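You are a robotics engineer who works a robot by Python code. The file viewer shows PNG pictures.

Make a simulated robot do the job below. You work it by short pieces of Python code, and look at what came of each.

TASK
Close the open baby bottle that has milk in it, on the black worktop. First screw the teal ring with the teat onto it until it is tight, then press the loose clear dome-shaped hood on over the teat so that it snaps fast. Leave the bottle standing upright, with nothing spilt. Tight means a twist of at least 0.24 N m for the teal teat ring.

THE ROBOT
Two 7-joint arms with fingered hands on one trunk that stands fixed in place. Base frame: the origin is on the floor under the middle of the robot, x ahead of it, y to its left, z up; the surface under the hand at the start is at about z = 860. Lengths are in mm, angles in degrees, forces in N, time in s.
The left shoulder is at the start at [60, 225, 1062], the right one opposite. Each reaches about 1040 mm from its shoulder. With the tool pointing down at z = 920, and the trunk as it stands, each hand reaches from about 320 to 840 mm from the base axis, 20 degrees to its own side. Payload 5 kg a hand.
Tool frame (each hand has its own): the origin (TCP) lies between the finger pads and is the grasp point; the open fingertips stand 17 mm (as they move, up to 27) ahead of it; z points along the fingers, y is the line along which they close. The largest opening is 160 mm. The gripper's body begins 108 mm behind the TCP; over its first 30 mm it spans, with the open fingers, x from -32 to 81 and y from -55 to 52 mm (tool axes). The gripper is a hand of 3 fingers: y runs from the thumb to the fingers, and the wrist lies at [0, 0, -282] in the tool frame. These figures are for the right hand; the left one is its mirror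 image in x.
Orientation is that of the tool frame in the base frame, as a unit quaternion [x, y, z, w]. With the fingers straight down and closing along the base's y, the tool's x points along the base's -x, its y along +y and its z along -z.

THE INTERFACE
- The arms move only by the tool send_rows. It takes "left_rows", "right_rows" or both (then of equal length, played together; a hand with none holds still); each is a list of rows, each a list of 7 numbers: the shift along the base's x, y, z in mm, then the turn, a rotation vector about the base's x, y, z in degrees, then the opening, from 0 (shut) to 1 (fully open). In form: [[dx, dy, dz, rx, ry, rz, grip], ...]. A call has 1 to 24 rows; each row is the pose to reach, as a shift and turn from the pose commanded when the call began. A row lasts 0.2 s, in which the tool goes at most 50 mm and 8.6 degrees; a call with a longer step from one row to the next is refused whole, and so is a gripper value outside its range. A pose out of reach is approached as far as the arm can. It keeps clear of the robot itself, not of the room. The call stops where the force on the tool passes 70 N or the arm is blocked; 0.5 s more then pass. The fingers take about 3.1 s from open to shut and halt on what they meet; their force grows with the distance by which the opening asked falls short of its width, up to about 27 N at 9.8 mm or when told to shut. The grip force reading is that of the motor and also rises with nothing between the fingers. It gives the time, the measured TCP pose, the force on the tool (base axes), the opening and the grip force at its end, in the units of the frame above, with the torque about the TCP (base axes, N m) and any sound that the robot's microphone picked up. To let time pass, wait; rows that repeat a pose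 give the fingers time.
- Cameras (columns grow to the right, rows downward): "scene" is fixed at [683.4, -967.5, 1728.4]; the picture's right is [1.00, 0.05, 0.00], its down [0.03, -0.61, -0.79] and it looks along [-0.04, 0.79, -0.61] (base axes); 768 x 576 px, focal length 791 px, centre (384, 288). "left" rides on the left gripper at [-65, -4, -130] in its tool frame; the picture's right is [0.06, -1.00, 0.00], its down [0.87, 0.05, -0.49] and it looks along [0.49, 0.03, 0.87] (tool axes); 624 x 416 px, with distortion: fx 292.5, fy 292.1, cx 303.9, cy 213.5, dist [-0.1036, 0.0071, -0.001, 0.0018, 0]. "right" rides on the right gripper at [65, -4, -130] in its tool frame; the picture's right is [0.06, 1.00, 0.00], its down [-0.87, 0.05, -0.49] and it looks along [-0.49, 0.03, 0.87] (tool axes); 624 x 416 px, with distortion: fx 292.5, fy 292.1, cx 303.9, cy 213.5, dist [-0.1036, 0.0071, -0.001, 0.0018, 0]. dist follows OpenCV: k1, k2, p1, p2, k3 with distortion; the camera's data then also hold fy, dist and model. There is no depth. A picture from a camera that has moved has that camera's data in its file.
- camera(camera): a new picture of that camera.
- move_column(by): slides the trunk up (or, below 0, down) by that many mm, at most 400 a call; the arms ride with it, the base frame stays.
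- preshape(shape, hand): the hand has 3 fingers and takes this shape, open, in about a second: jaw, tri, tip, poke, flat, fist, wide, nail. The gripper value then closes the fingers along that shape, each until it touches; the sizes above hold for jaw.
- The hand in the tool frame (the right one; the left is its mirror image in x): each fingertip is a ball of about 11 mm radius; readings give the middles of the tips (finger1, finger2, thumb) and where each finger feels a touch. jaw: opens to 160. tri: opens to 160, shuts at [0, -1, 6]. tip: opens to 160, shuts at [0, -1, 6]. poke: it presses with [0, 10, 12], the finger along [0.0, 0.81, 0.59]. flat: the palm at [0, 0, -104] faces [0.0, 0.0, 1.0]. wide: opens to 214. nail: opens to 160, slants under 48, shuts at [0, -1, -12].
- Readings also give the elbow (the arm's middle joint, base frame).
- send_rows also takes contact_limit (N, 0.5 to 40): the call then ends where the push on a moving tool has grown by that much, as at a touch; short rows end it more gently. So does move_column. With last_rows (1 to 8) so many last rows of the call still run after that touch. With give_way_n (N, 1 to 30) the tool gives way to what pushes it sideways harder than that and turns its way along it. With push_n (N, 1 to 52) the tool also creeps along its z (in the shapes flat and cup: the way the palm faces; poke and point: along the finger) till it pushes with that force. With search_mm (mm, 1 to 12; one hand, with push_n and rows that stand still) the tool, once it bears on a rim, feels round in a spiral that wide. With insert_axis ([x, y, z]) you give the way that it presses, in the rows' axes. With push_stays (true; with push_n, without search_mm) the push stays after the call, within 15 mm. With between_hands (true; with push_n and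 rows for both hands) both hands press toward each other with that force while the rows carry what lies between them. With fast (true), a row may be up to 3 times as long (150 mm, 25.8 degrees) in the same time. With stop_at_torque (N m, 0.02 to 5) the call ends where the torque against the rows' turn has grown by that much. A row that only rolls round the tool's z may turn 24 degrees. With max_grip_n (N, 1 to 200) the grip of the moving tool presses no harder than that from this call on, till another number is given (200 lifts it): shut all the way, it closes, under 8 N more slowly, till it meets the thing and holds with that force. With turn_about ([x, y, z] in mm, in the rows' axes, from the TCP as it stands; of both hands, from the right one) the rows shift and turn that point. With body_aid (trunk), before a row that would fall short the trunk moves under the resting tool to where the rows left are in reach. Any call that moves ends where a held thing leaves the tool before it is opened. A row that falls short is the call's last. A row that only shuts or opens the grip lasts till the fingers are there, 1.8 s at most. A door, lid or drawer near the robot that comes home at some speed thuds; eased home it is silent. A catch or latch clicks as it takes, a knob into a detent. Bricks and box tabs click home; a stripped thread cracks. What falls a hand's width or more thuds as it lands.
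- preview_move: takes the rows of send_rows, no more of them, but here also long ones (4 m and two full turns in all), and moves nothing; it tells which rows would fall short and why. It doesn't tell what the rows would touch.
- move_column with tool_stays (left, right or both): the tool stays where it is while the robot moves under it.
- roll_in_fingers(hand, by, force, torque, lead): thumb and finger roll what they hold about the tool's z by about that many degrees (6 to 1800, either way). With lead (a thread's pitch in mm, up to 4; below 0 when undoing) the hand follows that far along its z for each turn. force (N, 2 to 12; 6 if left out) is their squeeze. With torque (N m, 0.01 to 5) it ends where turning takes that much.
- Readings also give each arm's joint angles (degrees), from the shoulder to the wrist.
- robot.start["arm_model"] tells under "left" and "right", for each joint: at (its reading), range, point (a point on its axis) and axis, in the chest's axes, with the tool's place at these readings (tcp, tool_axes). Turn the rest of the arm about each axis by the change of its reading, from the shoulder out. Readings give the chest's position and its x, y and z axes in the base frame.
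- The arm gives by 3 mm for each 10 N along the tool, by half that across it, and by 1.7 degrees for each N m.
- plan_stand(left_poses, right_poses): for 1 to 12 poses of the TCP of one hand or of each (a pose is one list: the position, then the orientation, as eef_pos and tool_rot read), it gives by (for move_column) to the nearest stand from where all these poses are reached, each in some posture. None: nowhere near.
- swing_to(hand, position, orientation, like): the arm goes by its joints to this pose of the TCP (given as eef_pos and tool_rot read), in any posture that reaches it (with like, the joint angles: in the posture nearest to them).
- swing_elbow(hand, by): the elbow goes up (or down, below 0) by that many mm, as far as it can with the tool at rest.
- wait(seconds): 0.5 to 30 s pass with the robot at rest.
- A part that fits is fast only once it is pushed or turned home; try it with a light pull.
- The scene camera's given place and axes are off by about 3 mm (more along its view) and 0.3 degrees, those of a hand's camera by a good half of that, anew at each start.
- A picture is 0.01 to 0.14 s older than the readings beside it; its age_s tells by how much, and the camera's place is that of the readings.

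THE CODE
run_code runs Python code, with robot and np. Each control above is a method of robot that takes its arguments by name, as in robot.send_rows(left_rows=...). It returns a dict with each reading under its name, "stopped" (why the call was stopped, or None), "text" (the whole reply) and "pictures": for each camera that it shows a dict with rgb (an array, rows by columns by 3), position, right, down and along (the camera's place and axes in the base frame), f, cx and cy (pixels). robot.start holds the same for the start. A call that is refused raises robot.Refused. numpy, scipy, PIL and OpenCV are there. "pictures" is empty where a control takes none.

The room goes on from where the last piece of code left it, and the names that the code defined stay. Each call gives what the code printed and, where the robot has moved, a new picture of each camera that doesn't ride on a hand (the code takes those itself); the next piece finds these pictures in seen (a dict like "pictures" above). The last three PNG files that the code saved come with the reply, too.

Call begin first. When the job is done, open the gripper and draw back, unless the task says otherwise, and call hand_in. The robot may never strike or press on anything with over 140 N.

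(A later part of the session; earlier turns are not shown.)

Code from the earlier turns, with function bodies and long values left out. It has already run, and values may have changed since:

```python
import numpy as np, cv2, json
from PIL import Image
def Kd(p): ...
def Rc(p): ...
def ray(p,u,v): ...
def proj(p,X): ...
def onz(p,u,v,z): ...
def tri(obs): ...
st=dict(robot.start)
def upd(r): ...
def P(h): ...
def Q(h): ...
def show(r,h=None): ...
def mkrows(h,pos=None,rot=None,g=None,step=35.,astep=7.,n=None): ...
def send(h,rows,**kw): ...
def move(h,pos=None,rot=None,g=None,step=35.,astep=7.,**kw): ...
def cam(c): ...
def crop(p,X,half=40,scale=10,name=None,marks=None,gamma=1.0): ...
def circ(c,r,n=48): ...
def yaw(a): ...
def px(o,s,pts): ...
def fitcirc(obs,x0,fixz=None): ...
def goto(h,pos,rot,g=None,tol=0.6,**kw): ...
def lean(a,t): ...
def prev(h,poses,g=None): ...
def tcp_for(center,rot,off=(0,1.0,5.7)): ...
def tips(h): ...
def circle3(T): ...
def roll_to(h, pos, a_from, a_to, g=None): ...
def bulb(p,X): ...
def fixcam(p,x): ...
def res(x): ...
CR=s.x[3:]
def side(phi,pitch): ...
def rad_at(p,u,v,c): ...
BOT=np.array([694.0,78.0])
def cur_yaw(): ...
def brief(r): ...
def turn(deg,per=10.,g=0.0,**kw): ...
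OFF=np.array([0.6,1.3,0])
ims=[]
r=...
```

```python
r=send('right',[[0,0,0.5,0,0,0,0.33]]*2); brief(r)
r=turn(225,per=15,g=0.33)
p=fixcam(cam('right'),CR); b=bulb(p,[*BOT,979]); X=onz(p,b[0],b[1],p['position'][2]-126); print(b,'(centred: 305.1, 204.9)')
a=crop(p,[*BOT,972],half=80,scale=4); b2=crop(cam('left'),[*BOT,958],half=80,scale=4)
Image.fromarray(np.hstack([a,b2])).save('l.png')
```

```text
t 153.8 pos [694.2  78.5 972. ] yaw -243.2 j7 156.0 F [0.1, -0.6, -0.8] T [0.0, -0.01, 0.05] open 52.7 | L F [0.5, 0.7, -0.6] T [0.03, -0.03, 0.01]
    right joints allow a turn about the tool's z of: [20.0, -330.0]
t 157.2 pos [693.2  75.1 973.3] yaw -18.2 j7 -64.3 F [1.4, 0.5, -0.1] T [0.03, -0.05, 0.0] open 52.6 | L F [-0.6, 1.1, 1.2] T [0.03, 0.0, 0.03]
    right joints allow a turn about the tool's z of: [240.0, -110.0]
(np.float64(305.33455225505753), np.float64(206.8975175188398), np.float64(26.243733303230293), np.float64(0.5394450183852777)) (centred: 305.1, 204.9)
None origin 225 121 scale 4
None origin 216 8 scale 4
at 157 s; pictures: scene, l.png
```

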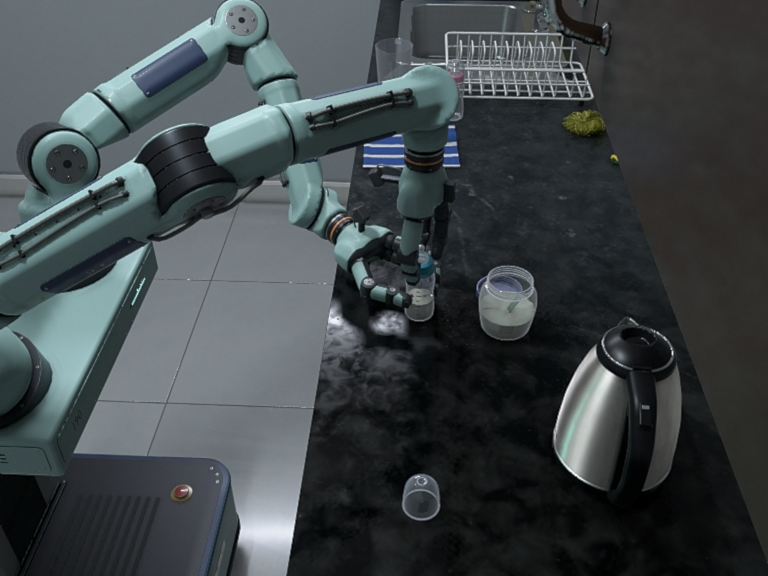

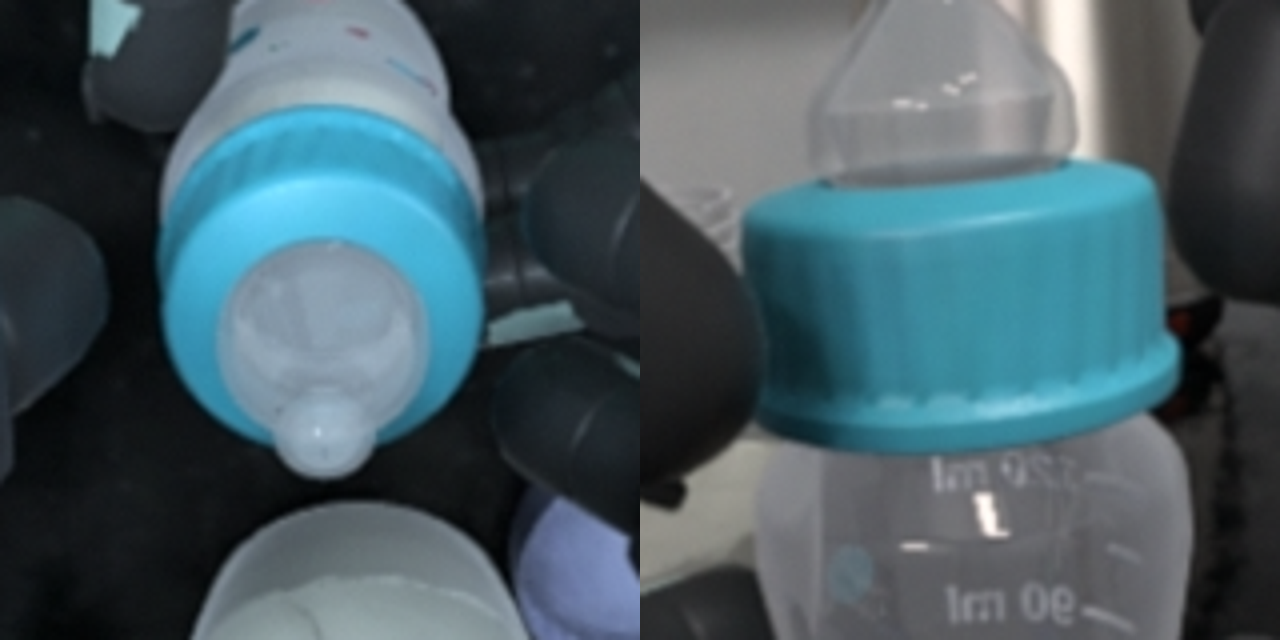

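```python
d=Q('right').apply([-0.6,0,0.8])
r=send('right',[[*map(float,d),0,0,0,0.33]])
r=send('right',[[0,0,0,0,0,0,0.0]]*3,max_grip_n=8)
r=send('right',[[0,0,0,0,0,0,0.0]]*3,max_grip_n=22); brief(r); print(st['right_touch'],st['right_gripper_force'])
ims=[]
for k in range(4):
    r=turn(-36,per=4,push_n=3,stop_at_torque=0.12)
    ims.append(crop(cam('left'),[*BOT,958],half=80,scale=3))
    if r['stopped'] or r['right_torque'][2]>0.14: break
Image.fromarray(np.hstack(ims)).save('l.png')
```

```text
t 160.2 pos [694.3  75.3 970.9] yaw -18.4 j7 -64.1 F [-0.4, -1.2, -0.4] T [0.01, -0.01, -0.03] open 32.7 | L F [0.5, 0.8, 2.5] T [-0.04, 0.02, 0.03]
    right joints allow a turn about the tool's z of: [240.0, -110.0]
[[11.8, 19.5, 6.4], [-9.8, 19.5, 6.0], [-0.8, -18.1, 5.7]] 22.4
t 162.4 pos [692.6  76.6 969.8] yaw -54.3 j7 -28.2 F [-1.2, -1.0, 3.0] T [-0.01, -0.01, 0.05] open 32.7 | L F [0.5, 0.8, -0.2] T [-0.01, 0.0, -0.07]
    right joints allow a turn about the tool's z of: [210.0, -140.0]
None origin 216 8 scale 3
t 164.7 pos [691.1  76.4 969.8] yaw -90.3 j7 6.8 F [-0.4, 0.4, 2.6] T [0.03, -0.06, 0.14] open 32.6 | L F [0.6, -0.1, 0.5] T [0.02, -0.05, -0.11]
    right joints allow a turn about the tool's z of: [170.0, -180.0]
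None origin 215 8 scale 3
STOPPED stopped in row 5 (right hand): the torque grew by the amount asked; the commanded pose is now the measured one
t 166.1 pos [691.3  76.6 969.8] yaw -102.6 j7 19.1 F [-1.2, 0.6, 0.9] T [-0.01, -0.01, 0.11] open 32.6 | L F [0.4, 0.6, 0.5] T [-0.01, 0.02, -0.07]
    right joints allow a turn about the tool's z of: [160.0, -190.0]
    stopped in row 5 (right hand): the torque grew by the amount asked; the commanded pose is now the measured one
None origin 215 8 scale 3
at 166 s; pictures: scene, l.png
```

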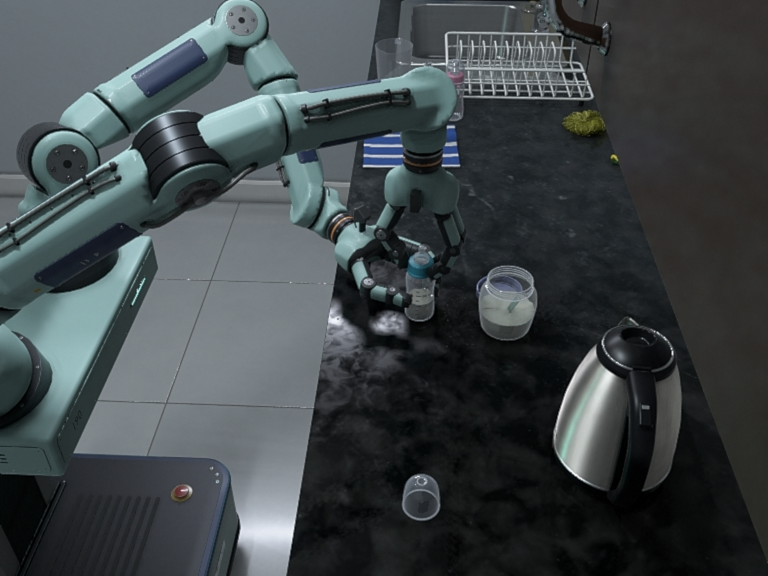

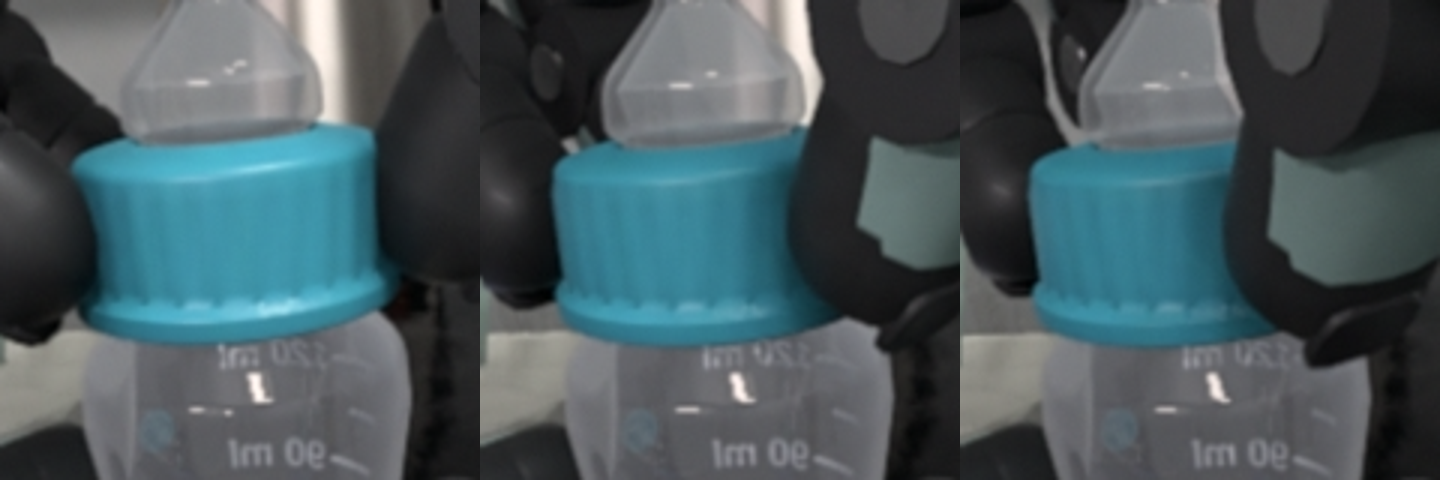

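```python
def torq(n=4):
    a=[];b=[]
    for i in range(n):
        r=upd(robot.wait(seconds=0.5)); a.append(r['right_torque'][2]); b.append(-r['left_torque'][2])
        ex=[ln for ln in r['text'].split('\n') if not ln.startswith(('left_','right_','t:','chest','trunk','left joints','right joints'))]
        if ex: print(ex)
    return np.mean(a),np.mean(b)
print(torq())
for k in range(10):
    r=send('right',[[0,0,0,0,0,-1,0],[0,0,0,0,0,-2,0]],turn_about=list(map(float,Q('right').apply(OFF))),stop_at_torque=0.2)
    ex=[ln for ln in r['text'].split('\n') if not ln.startswith(('left_','right_','t:','chest','trunk','left joints','right joints'))]
    t=torq(3); print(k,'yaw %.1f'%cur_yaw(),r['right_torque'][2],r['left_torque'][2],np.array(t),ex)
    if np.mean(t)>0.29 or r['stopped']: break
crop(cam('left'),[*BOT,935],half=130,scale=4,name='l.png');
```

```text
(np.float64(0.1175), np.float64(0.115))
0 yaw -104.2 0.24 -0.24 [0.23 0.22] []
1 yaw -106.1 0.34 -0.31 [0.31 0.29] []
l.png origin 169 9 scale 4
at 173 s; pictures: scene, l.png
```

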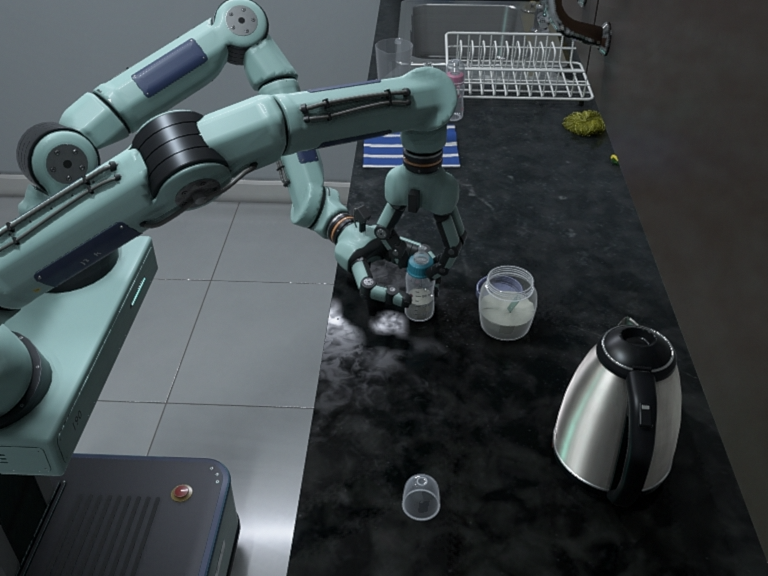

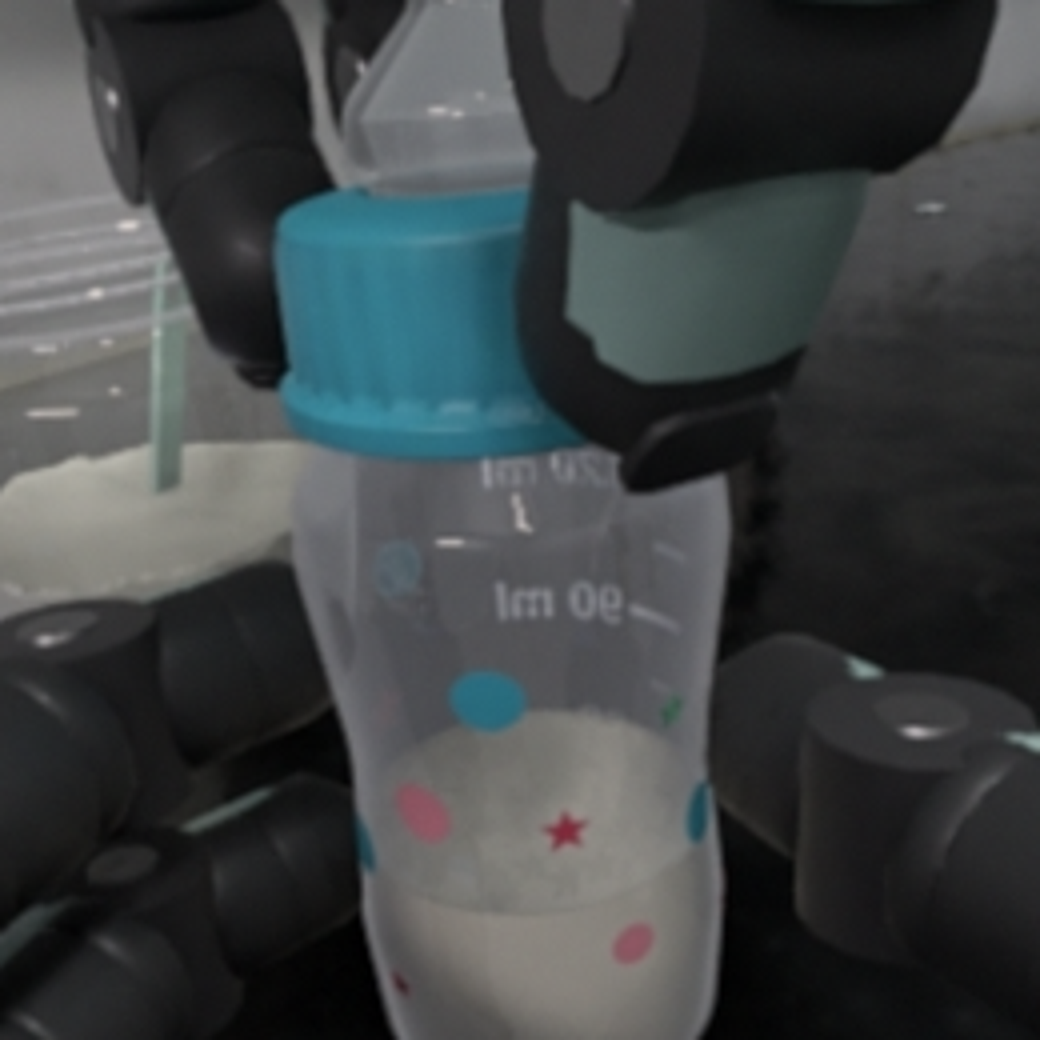

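```python
for k in range(6):
    r=send('right',[[0,0,0,0,0,-0.75,0],[0,0,0,0,0,-1.5,0]],turn_about=list(map(float,Q('right').apply(OFF))),stop_at_torque=0.2)
    ex=[ln for ln in r['text'].split('\n') if not ln.startswith(('left_','right_','t:','chest','trunk','left joints','right joints'))]
    t=torq(4); print(k,'yaw %.1f'%cur_yaw(),r['right_torque'][2],r['left_torque'][2],np.array(t),ex)
    if np.mean(t)>0.335 or r['stopped']: break
print(torq(5)); brief(r)
crop(cam('left'),[*BOT,935],half=130,scale=4,name='l.png');
```

```text
0 yaw -107.8 0.33 -0.32 [0.35 0.31] []
1 yaw -109.4 0.33 -0.37 [0.38 0.37] []
(np.float64(0.382), np.float64(0.366))
t 176.7 pos [692.5  77.7 969.5] yaw -109.4 j7 25.7 F [-1.9, -1.4, 3.3] T [-0.03, 0.0, 0.33] open 32.5 | L F [2.3, -0.2, 0.6] T [-0.04, -0.01, -0.37]
    right joints allow a turn about the tool's z of: [150.0, -200.0]
l.png origin 170 9 scale 4
at 181 s; pictures: scene, l.png
```

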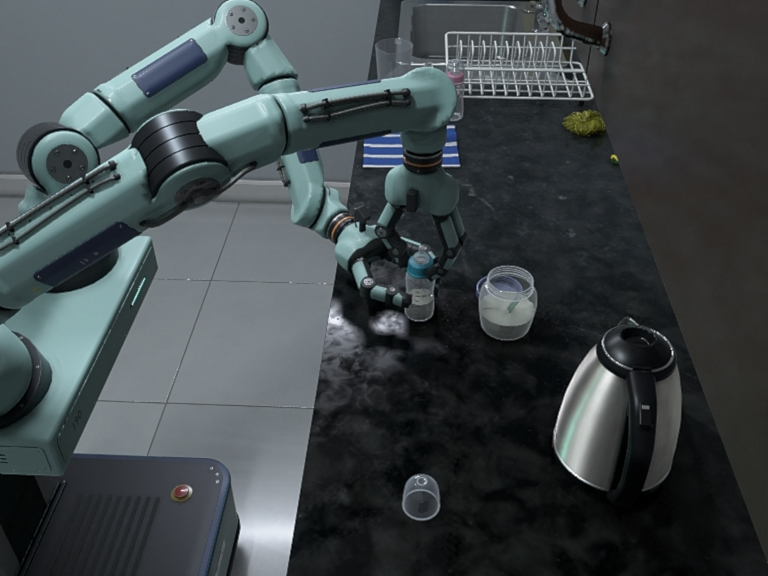

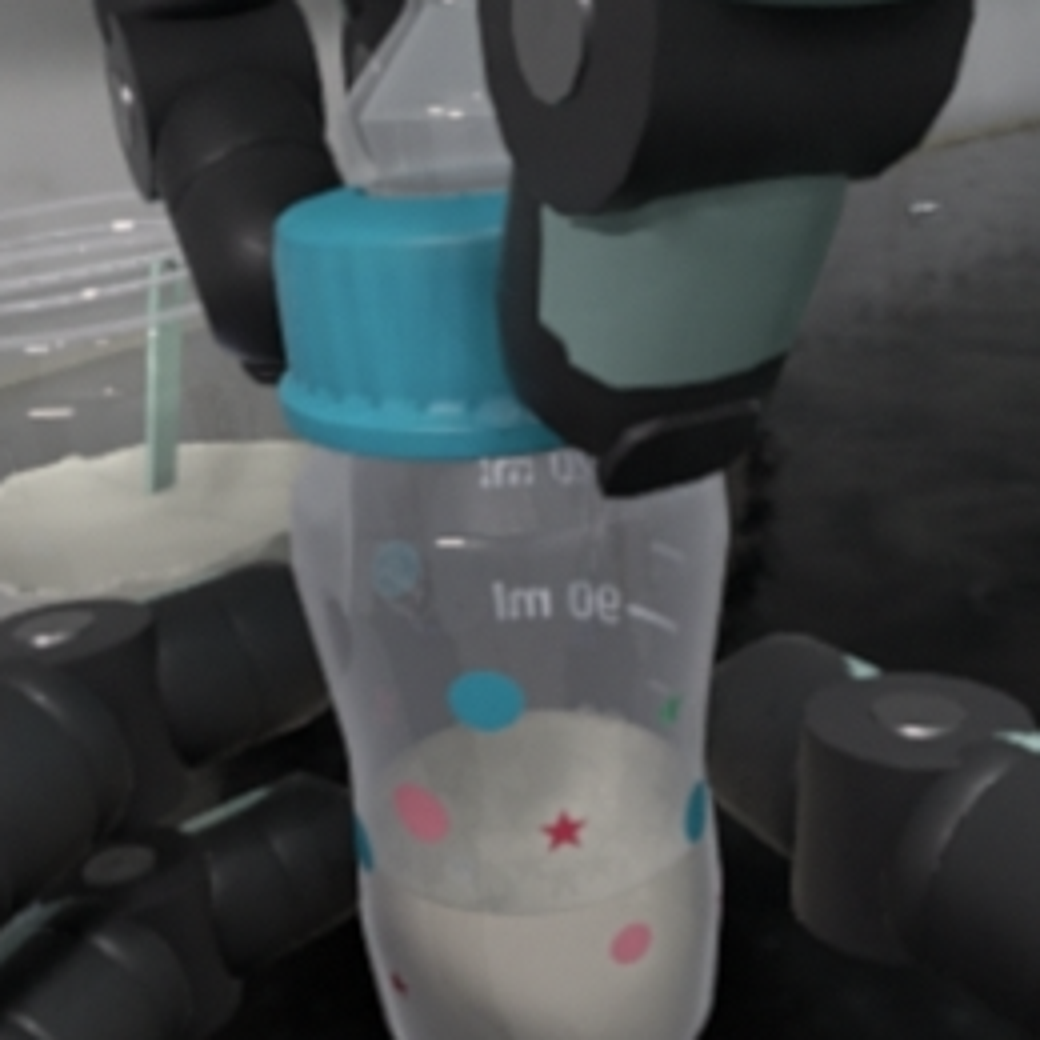

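```python
r=send('right',[[0,0,0,0,0,2.0,0.36]]*3); brief(r)
r=send('right',[[0,0,10,0,0,0,0.36],[0,0,30,0,0,0,0.36],[0,0,55,0,0,0,0.36],[0,0,75,0,0,0,0.36]]); brief(r)
Lring=cam('left')
crop(Lring,[*BOT,945],half=130,scale=4,name='l.png');
r=move('right',[695,-130,1040],yaw(0),g=0.42,step=25)
r=move('right',[701,-318,1000],yaw(0),step=25)
r=goto('right',[701,-318.5,945],yaw(0),step=15,tol=1.5)
H1=fixcam(cam('right'),CR); print(P('right'))
crop(H1,[701,-317,885],half=60,scale=8,name='c.png',marks=[circ([701,-317,862],24.5),circ([701,-317,910.3],7.2)]);
```

```text
t 182.3 pos [692.8  78.  968.1] yaw -107.7 j7 24.4 F [0.9, 0.6, -0.5] T [-0.01, 0.01, -0.01] open 50.2 | L F [0.5, -0.1, -1.5] T [0.02, 0.02, -0.02]
    right joints allow a turn about the tool's z of: [160.0, -200.0]
t 183.7 pos [ 691.3   77.4 1044.2] yaw -107.7 j7 11.2 F [-0.3, -1.0, -0.1] T [0.03, -0.01, -0.01] open 59.1 | L F [-0.1, -0.4, 0.4] T [-0.04, -0.01, -0.01]
    right joints allow a turn about the tool's z of: [160.0, -180.0]
l.png origin 166 -9 scale 4
[ 700.4 -319.6  944.2]
c.png origin 245 102 scale 8
at 191 s; pictures: scene, l.png, c.png
```

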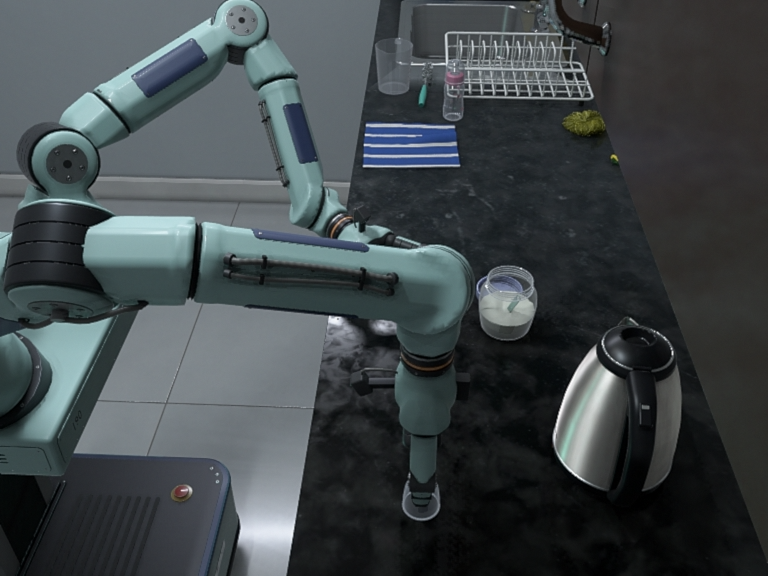

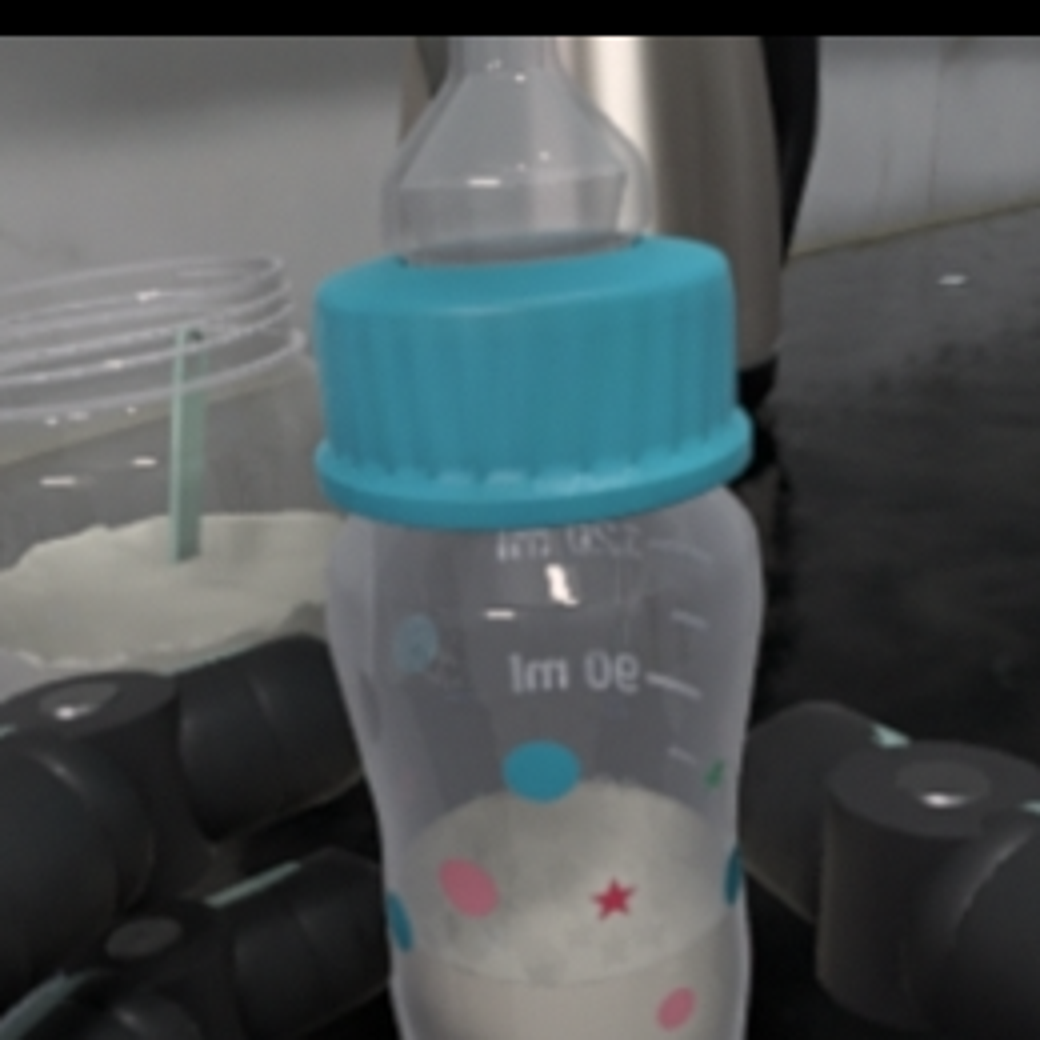

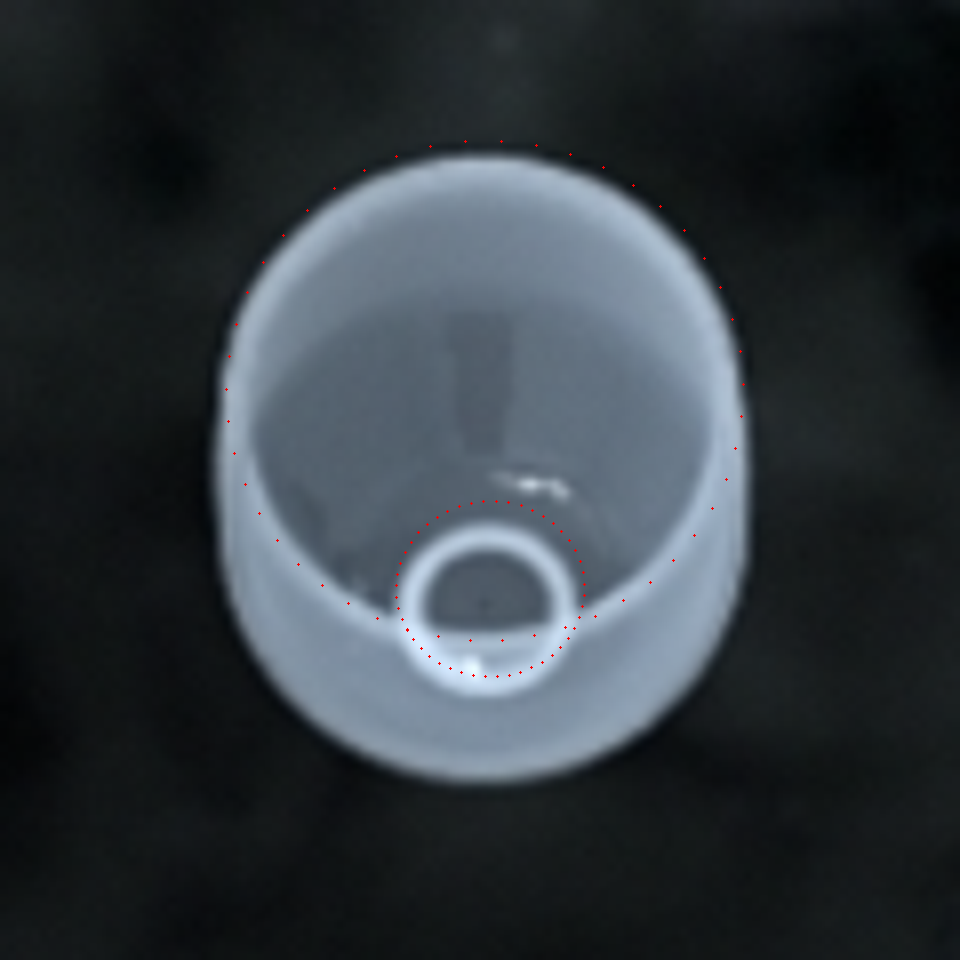

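```python
r=move('right',[702,-318.5,886.5],yaw(0),step=6,contact_limit=3); brief(r)
r=send('right',[[0,0,0,0,0,0,0.0]]*3,max_grip_n=6)
r=send('right',[[0,0,0,0,0,0,0.0]]*3,max_grip_n=15); brief(r); print(st['right_fingertips'],st['right_touch'],circle3(st['right_fingertips']))
zh=P('right')[2]
H2=fixcam(cam('right'),CR)
r=send('right',[[0,0,4,0,0,0,0.0],[0,0,12,0,0,0,0.0],[0,0,25,0,0,0,0.0],[0,0,50,0,0,0,0.0]]); brief(r)
H3=fixcam(cam('right'),CR)
a=crop(H2,[702,-317,885],half=70,scale=5); b=crop(H3,[702,-317,935],half=70,scale=5); Image.fromarray(np.hstack([a,b])).save('c.png')
```

```text
t 193.7 pos [ 702.2 -318.   886.4] yaw 0.3 j7 -98.5 F [0.1, -0.5, 0.0] T [0.02, 0.01, 0.01] open 67.0 | L F [0.6, 0.6, -0.3] T [0.02, 0.04, -0.04]
    right joints allow a turn about the tool's z of: [360.0, -70.0]
t 196.5 pos [ 702.3 -318.   886.2] yaw 0.3 j7 -98.5 F [0.3, -0.3, 0.1] T [0.01, 0.0, -0.01] open 38.2 | L F [-0.8, -1.3, 0.8] T [-0.03, 0.0, -0.01]
    right joints allow a turn about the tool's z of: [360.0, -70.0]
[[15.3, 28.7, 6.7], [-14.4, 27.7, 6.3], [0.1, -31.2, 4.5]] [[12.0, 21.6, 5.7], [-12.5, 19.3, 6.4], [0.3, -21.0, 5.2]] (array([1.39, 0.35]), np.float64(31.57806235243281))
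t 197.8 pos [ 702.2 -318.9  936.8] yaw 0.3 j7 -102.6 F [0.5, -0.2, 0.2] T [0.0, 0.02, 0.0] open 38.1 | L F [0.6, 0.4, -0.2] T [0.01, -0.02, 0.01]
    right joints allow a turn about the tool's z of: [360.0, -70.0]
None origin 235 126 scale 5
None origin 233 130 scale 5
at 198 s; pictures: scene, c.png
```

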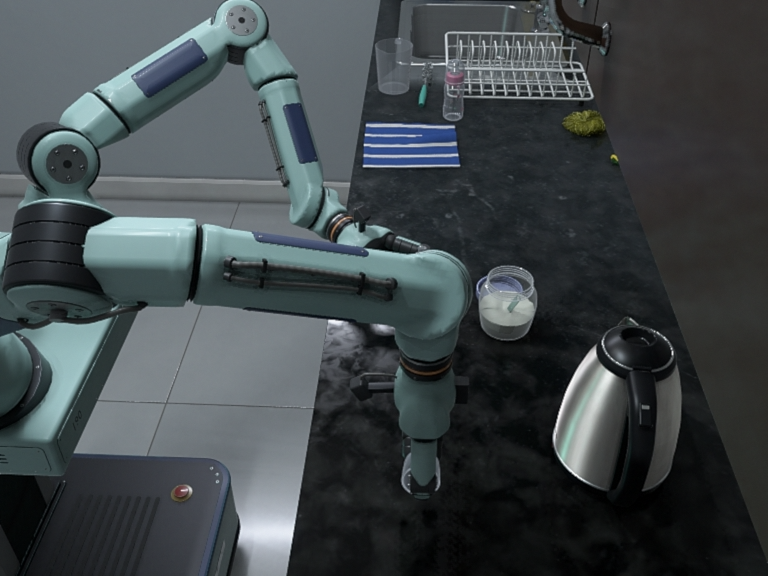

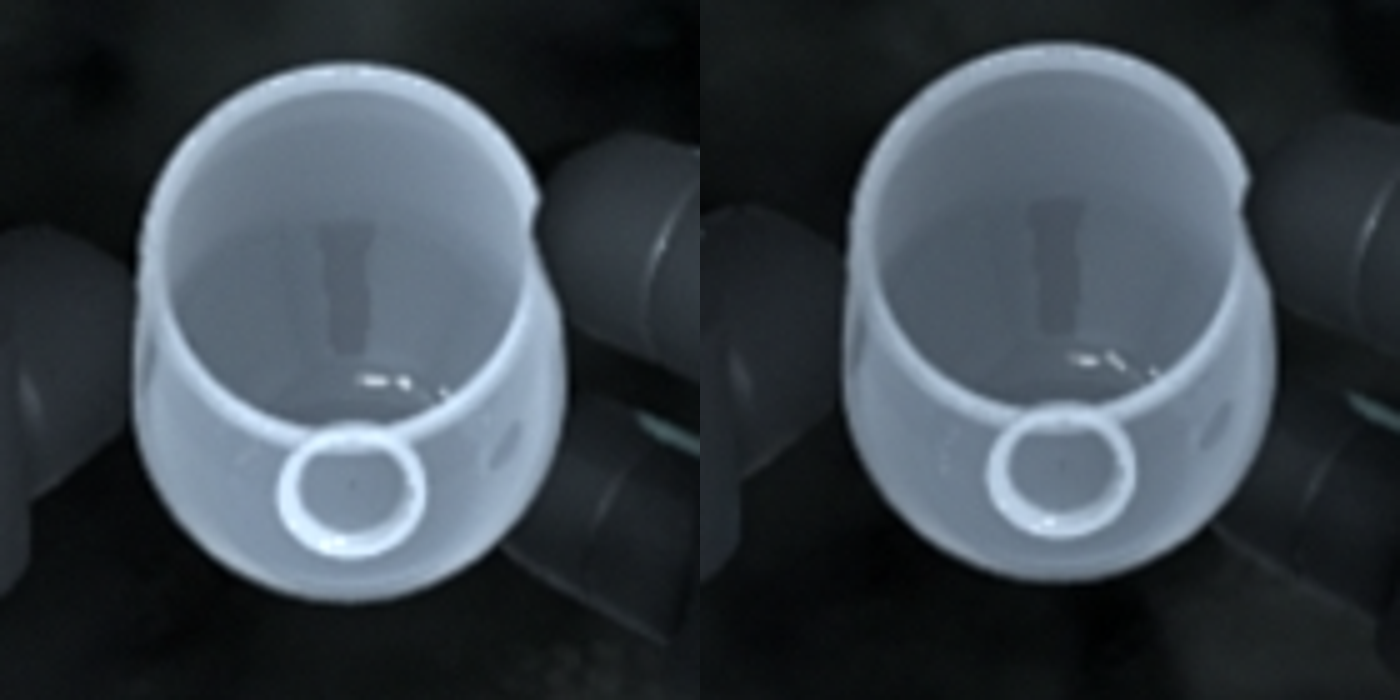

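```python
r=move('right',[700,-200,1045],yaw(-10),step=28)
r=move('right',[693,76.3,1046],yaw(-45),step=25); brief(r)
G0=fixcam(cam('right'),CR); Lg0=cam('left')
a=crop(G0,[*BOT,1010],half=80,scale=4); b=crop(Lg0,[*BOT,960],half=80,scale=4); Image.fromarray(np.hstack([a,b])).save('c.png')
crop(cam('scene'),[*BOT,990],half=50,scale=10,name='s.png');
```

```text
t 202.2 pos [ 691.7   76.1 1045.6] yaw -44.8 j7 -50.9 F [0.0, 0.6, 0.2] T [0.0, 0.03, -0.03] open 38.1 | L F [-0.1, 0.4, 1.4] T [-0.02, -0.03, -0.03]
    right joints allow a turn about the tool's z of: [230.0, -120.0]
None origin 226 93 scale 4
None origin 213 5 scale 4
s.png origin 375 201 scale 10
at 202 s; pictures: scene, c.png, s.png
```

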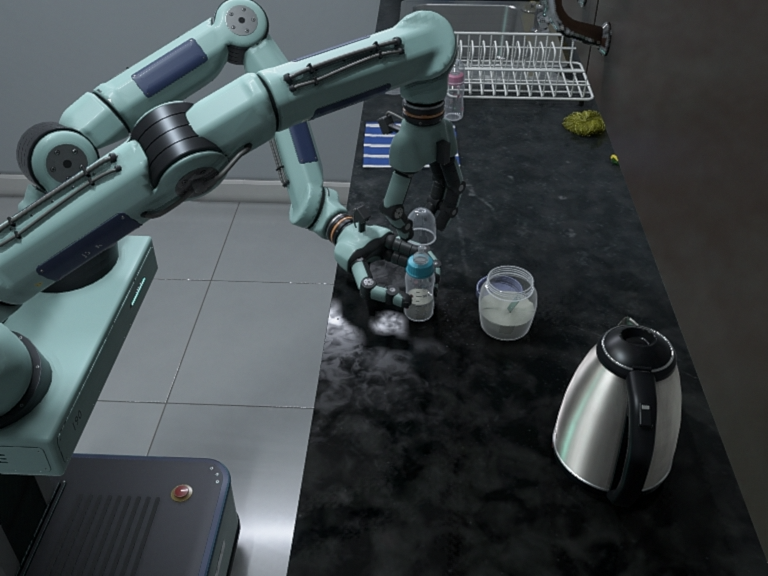

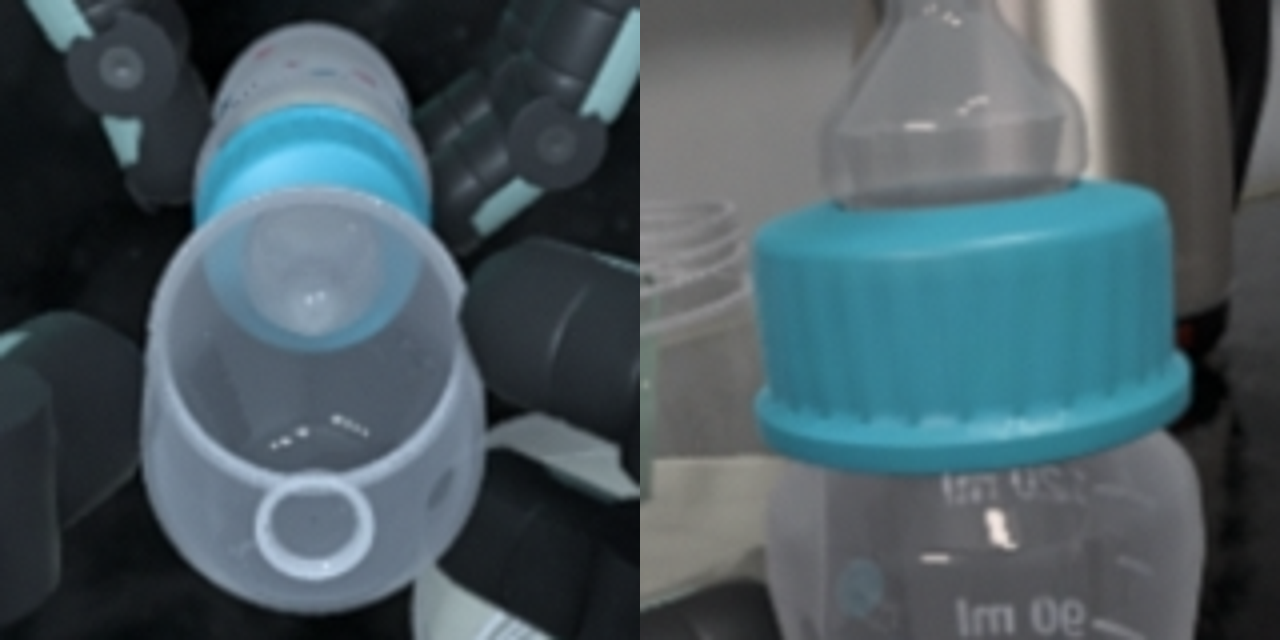

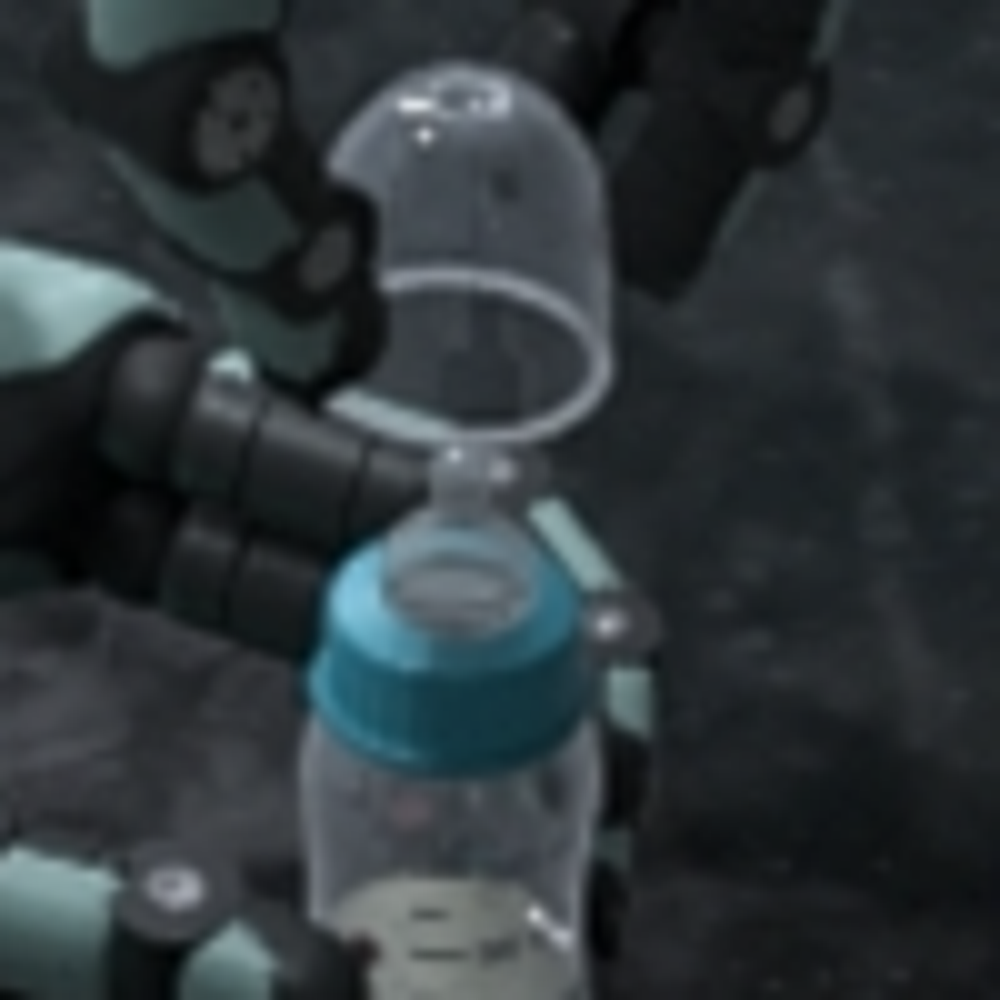

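```python
r=send('right',[[0.6,0,-4.5*(i+1),0,0,0,0] for i in range(10)],contact_limit=2.5); brief(r)
G1=fixcam(cam('right'),CR); Lg1=cam('left')
crop(G1,[*BOT,985],half=70,scale=7,name='c.png'); crop(Lg1,[*BOT,965],half=80,scale=6,name='l.png');
```

```text
t 204.8 pos [693.6  76.6 999.3] yaw -45.2 j7 -42.4 F [0.9, 0.3, 0.2] T [-0.03, -0.01, -0.01] open 38.1 | L F [-0.2, -0.8, -0.8] T [-0.02, -0.04, 0.0]
    right joints allow a turn about the tool's z of: [220.0, -130.0]
c.png origin 235 117 scale 7
l.png origin 212 -8 scale 6
at 205 s; pictures: scene, c.png, l.png
```

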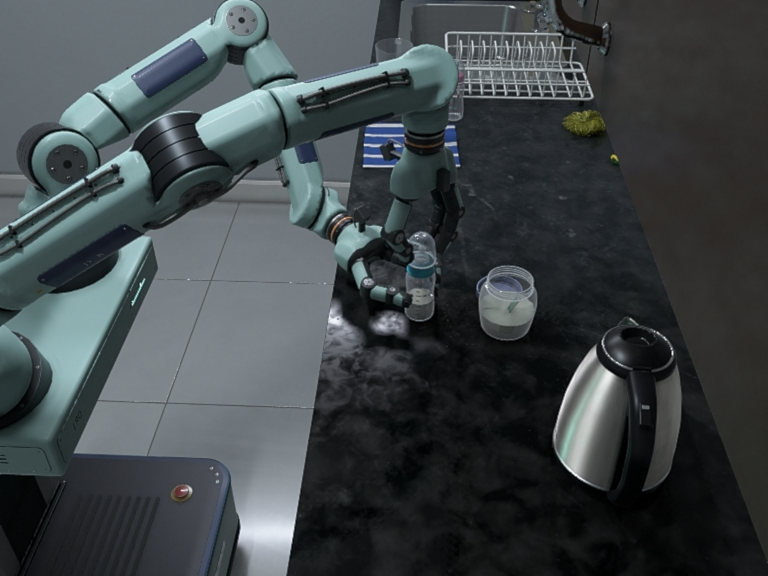

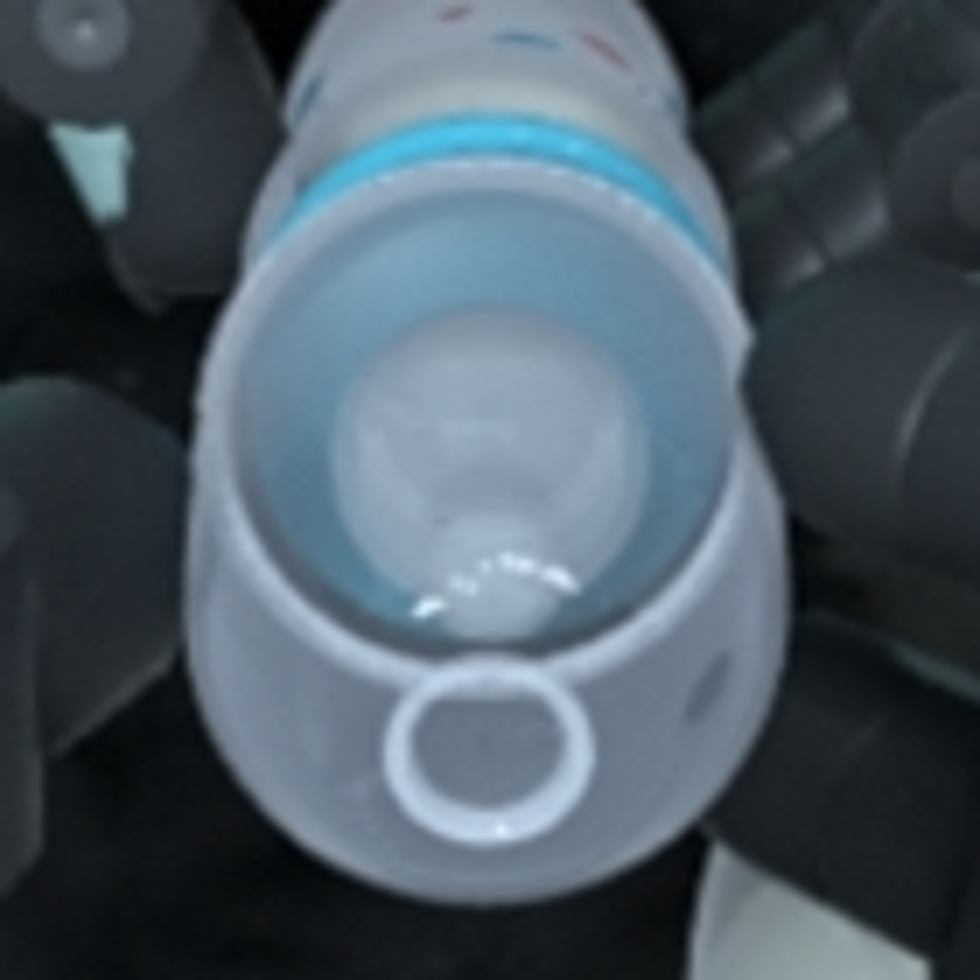

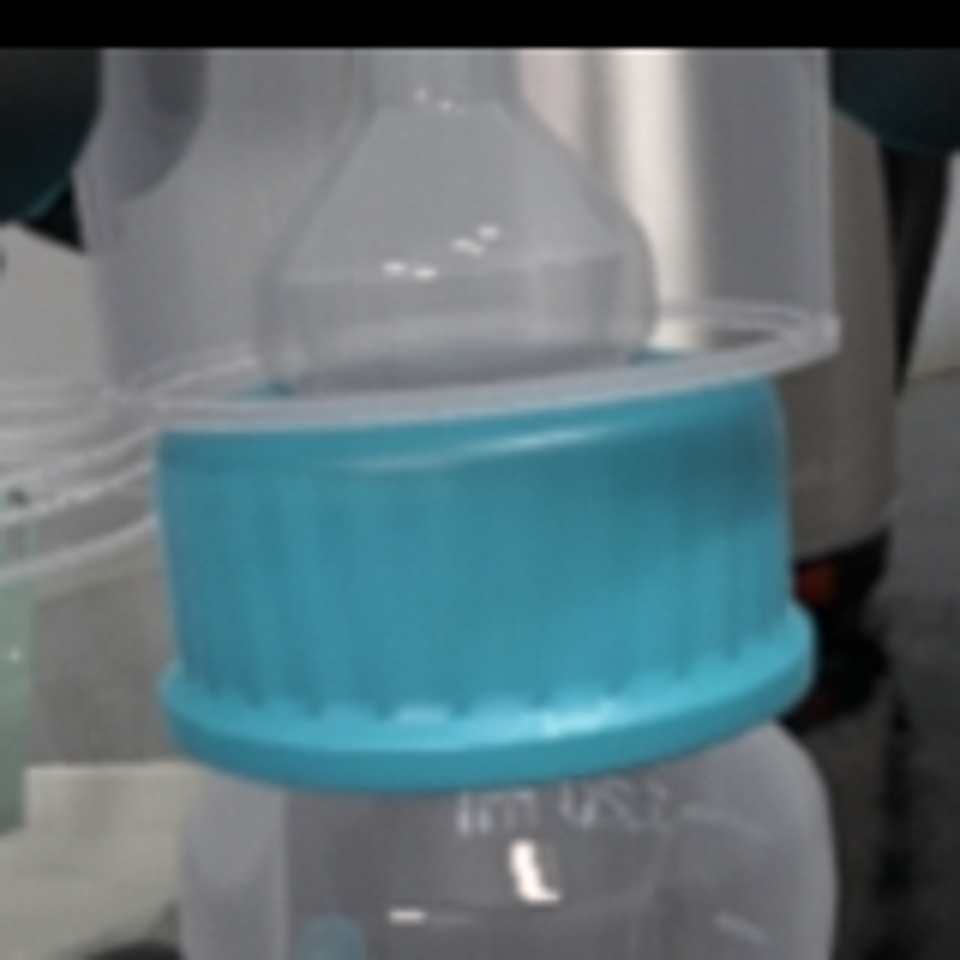

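```python
o=(235,117); zc=G1['position'][2]-132
rim=[(G1,px(o,7,[(485,155),(197,420),(480,690),(300,225),(680,228),(290,608),(670,612)]))]
for dz in (-1.5,0,1.5):
    h=fitcirc(rim,[694,78,974,24],fixz=zc-25+dz)
    Xb=onz(G1,*px(o,7,[(491,463)])[0],zc-25+dz+2)
    far=onz(G1,*px(o,7,[(488,632)])[0],zc-25+dz-4)
    fl=onz(G1,*px(o,7,[(490,112)])[0],zc-25+dz-21)
    top=onz(G1,*px(o,7,[(489,748)])[0],zc-25+dz+48.5)
    print(h[0],'bulb',Xb[:2],'far r',np.linalg.norm(far[:2]-h[0][:2]),'flange r',np.linalg.norm(fl[:2]-h[0][:2]),'top',top[:2])
```

```text
[ 694.11   76.81 -224.74   23.73] bulb [695.63  76.32] far r 20.664068196537038 flange r 22.06528195986079 top [694.81  76.58]
[693.63  77.23 974.    23.5 ] bulb [695.13  76.74] far r 20.488908908962138 flange r 21.8068295795734 top [694.11  77.18]
[693.16  77.65 971.66  23.28] bulb [694.63  77.17] far r 20.313753240614382 flange r 21.548379357568578 top [693.42  77.79]
at 205 s; pictures: none, as the robot has not moved
```

```python
r=send('right',[[0.8,-0.4,-1.25*(i+1),0,0,0,0] for i in range(20)],contact_limit=4); brief(r)
r=upd(robot.wait(seconds=0.6)); print(r['right_mean force'],r['left_mean force'])
crop(cam('left'),[*BOT,962],half=80,scale=6,name='l.png');
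```

```text
STOPPED stopped in row 17 (right hand): the force on the tool changed by as much as was asked; the commanded pose now lies on the row's line, as far along as the tool got
t 208.7 pos [694.9  76.7 983.6] yaw -45.2 j7 -40.1 F [-0.7, 1.8, 0.4] T [0.0, 0.0, 0.02] open 38.3 | L F [-0.2, -0.9, 1.3] T [0.0, 0.03, -0.01]
    right joints allow a turn about the tool's z of: [220.0, -130.0]
    heard: snap
    stopped in row 17 (right hand): the force on the tool changed by as much as was asked; the commanded pose now lies on the row's line, as far along as the tool got
[-0.22, 0.88, 0.18] [0.37, 0.21, 0.86]
l.png origin 213 0 scale 6
at 209 s; pictures: scene, l.png
```

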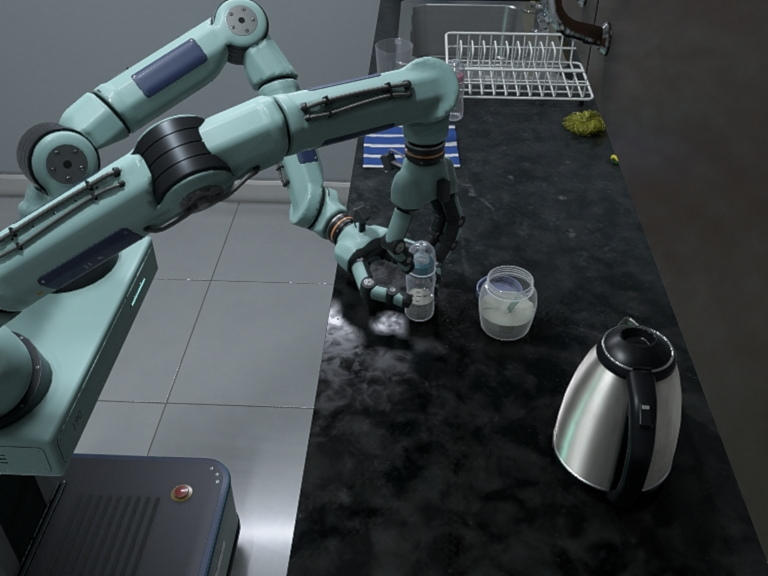

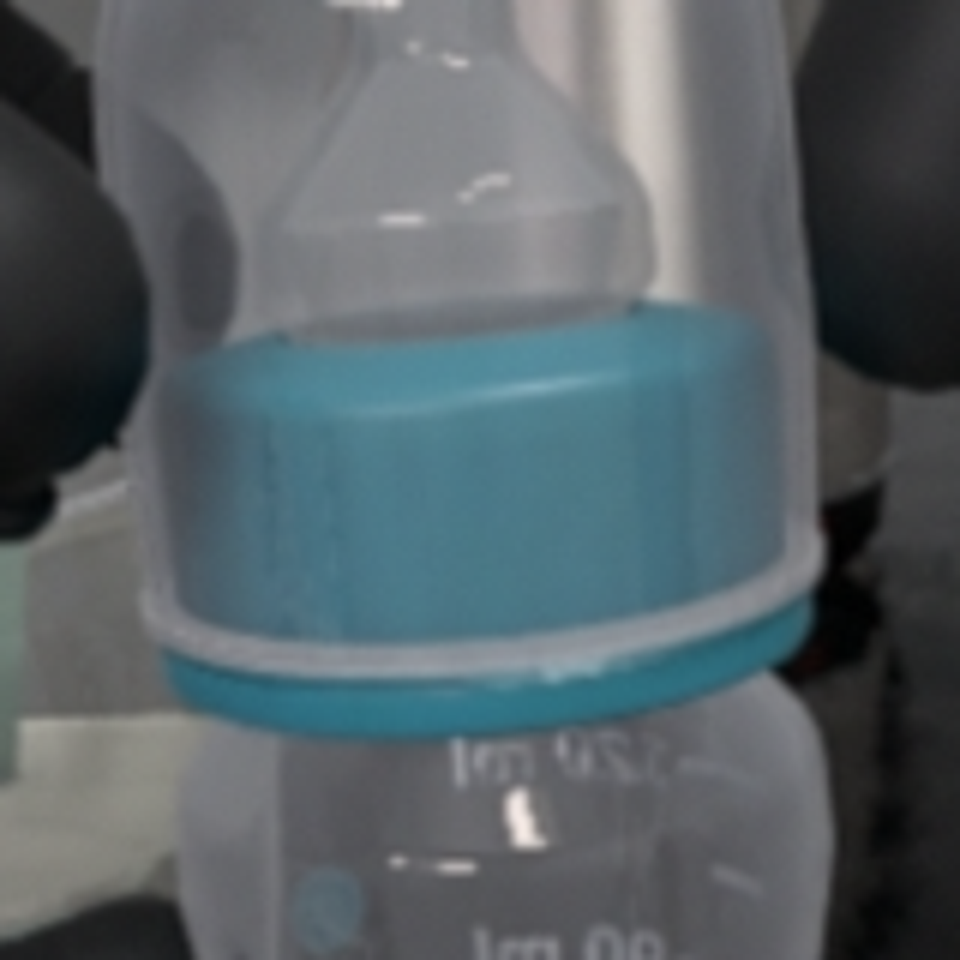

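```python
z0=P('right')[2]
r=send('right',[[0,0,0,0,0,0,0]]*8,push_n=10); brief(r); print(r.get('right_mean force'))
a=crop(cam('left'),[*BOT,962],half=80,scale=4)
for k in range(16):
    r=send('right',[[0,0,0.5,0,0,0,0]]*3); f=r.get('right_mean force'); 
    ex=[ln for ln in r['text'].split('\n') if 'heard' in ln]
    print(k,P('right')[2],f,r.get('left_mean force'),ex)
    if f[2]<-1.5 or ex: break
b=crop(cam('left'),[*BOT,962],half=80,scale=4)
Image.fromarray(np.hstack([a,b])).save('l.png')
```

```text
t 211.2 pos [694.5  75.9 981.3] yaw -45.2 j7 -39.6 F [-0.4, 1.3, 9.0] T [-0.04, 0.02, 0.02] open 38.7 | L F [0.2, 0.0, 0.2] T [0.03, -0.01, 0.03]
    right joints allow a turn about the tool's z of: [220.0, -130.0]
[-0.76, 1.19, 8.52]
None origin 212 0 scale 4
0 981.3 [-0.84, 1.32, 8.62] [0.8, -0.4, 0.11] []
1 981.4 [-0.72, 0.38, 6.08] [-0.12, -0.29, -0.39] []
2 981.4 [-0.5, 0.69, 6.68] [0.21, -0.41, 0.0] []
3 981.4 [-1.0, 0.72, 6.82] [-0.09, -0.46, 0.16] []
4 981.6 [-0.6, 0.76, 5.8] [1.18, -0.19, 0.02] []
5 981.6 [-0.47, 0.58, 4.9] [0.95, -0.39, -0.08] []
6 982.4 [-0.96, 0.23, 2.72] [1.22, 0.36, 0.4] []
7 982.4 [-0.9, 0.85, 2.77] [1.12, -0.43, -0.23] []
8 982.4 [-0.81, 0.73, 3.01] [1.21, -0.38, -0.42] []
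9 982.6 [-0.29, 0.24, 0.9] [0.74, -0.48, -0.04] []
10 982.5 [-0.81, -0.18, 0.75] [0.9, 0.09, 0.46] []
11 982.8 [-0.86, 0.36, -0.65] [0.79, 0.52, 0.75] []
12 982.9 [-0.83, 0.07, -1.68] [0.76, 0.33, 0.62] []
None origin 213 0 scale 4
at 220 s; pictures: scene, l.png
```

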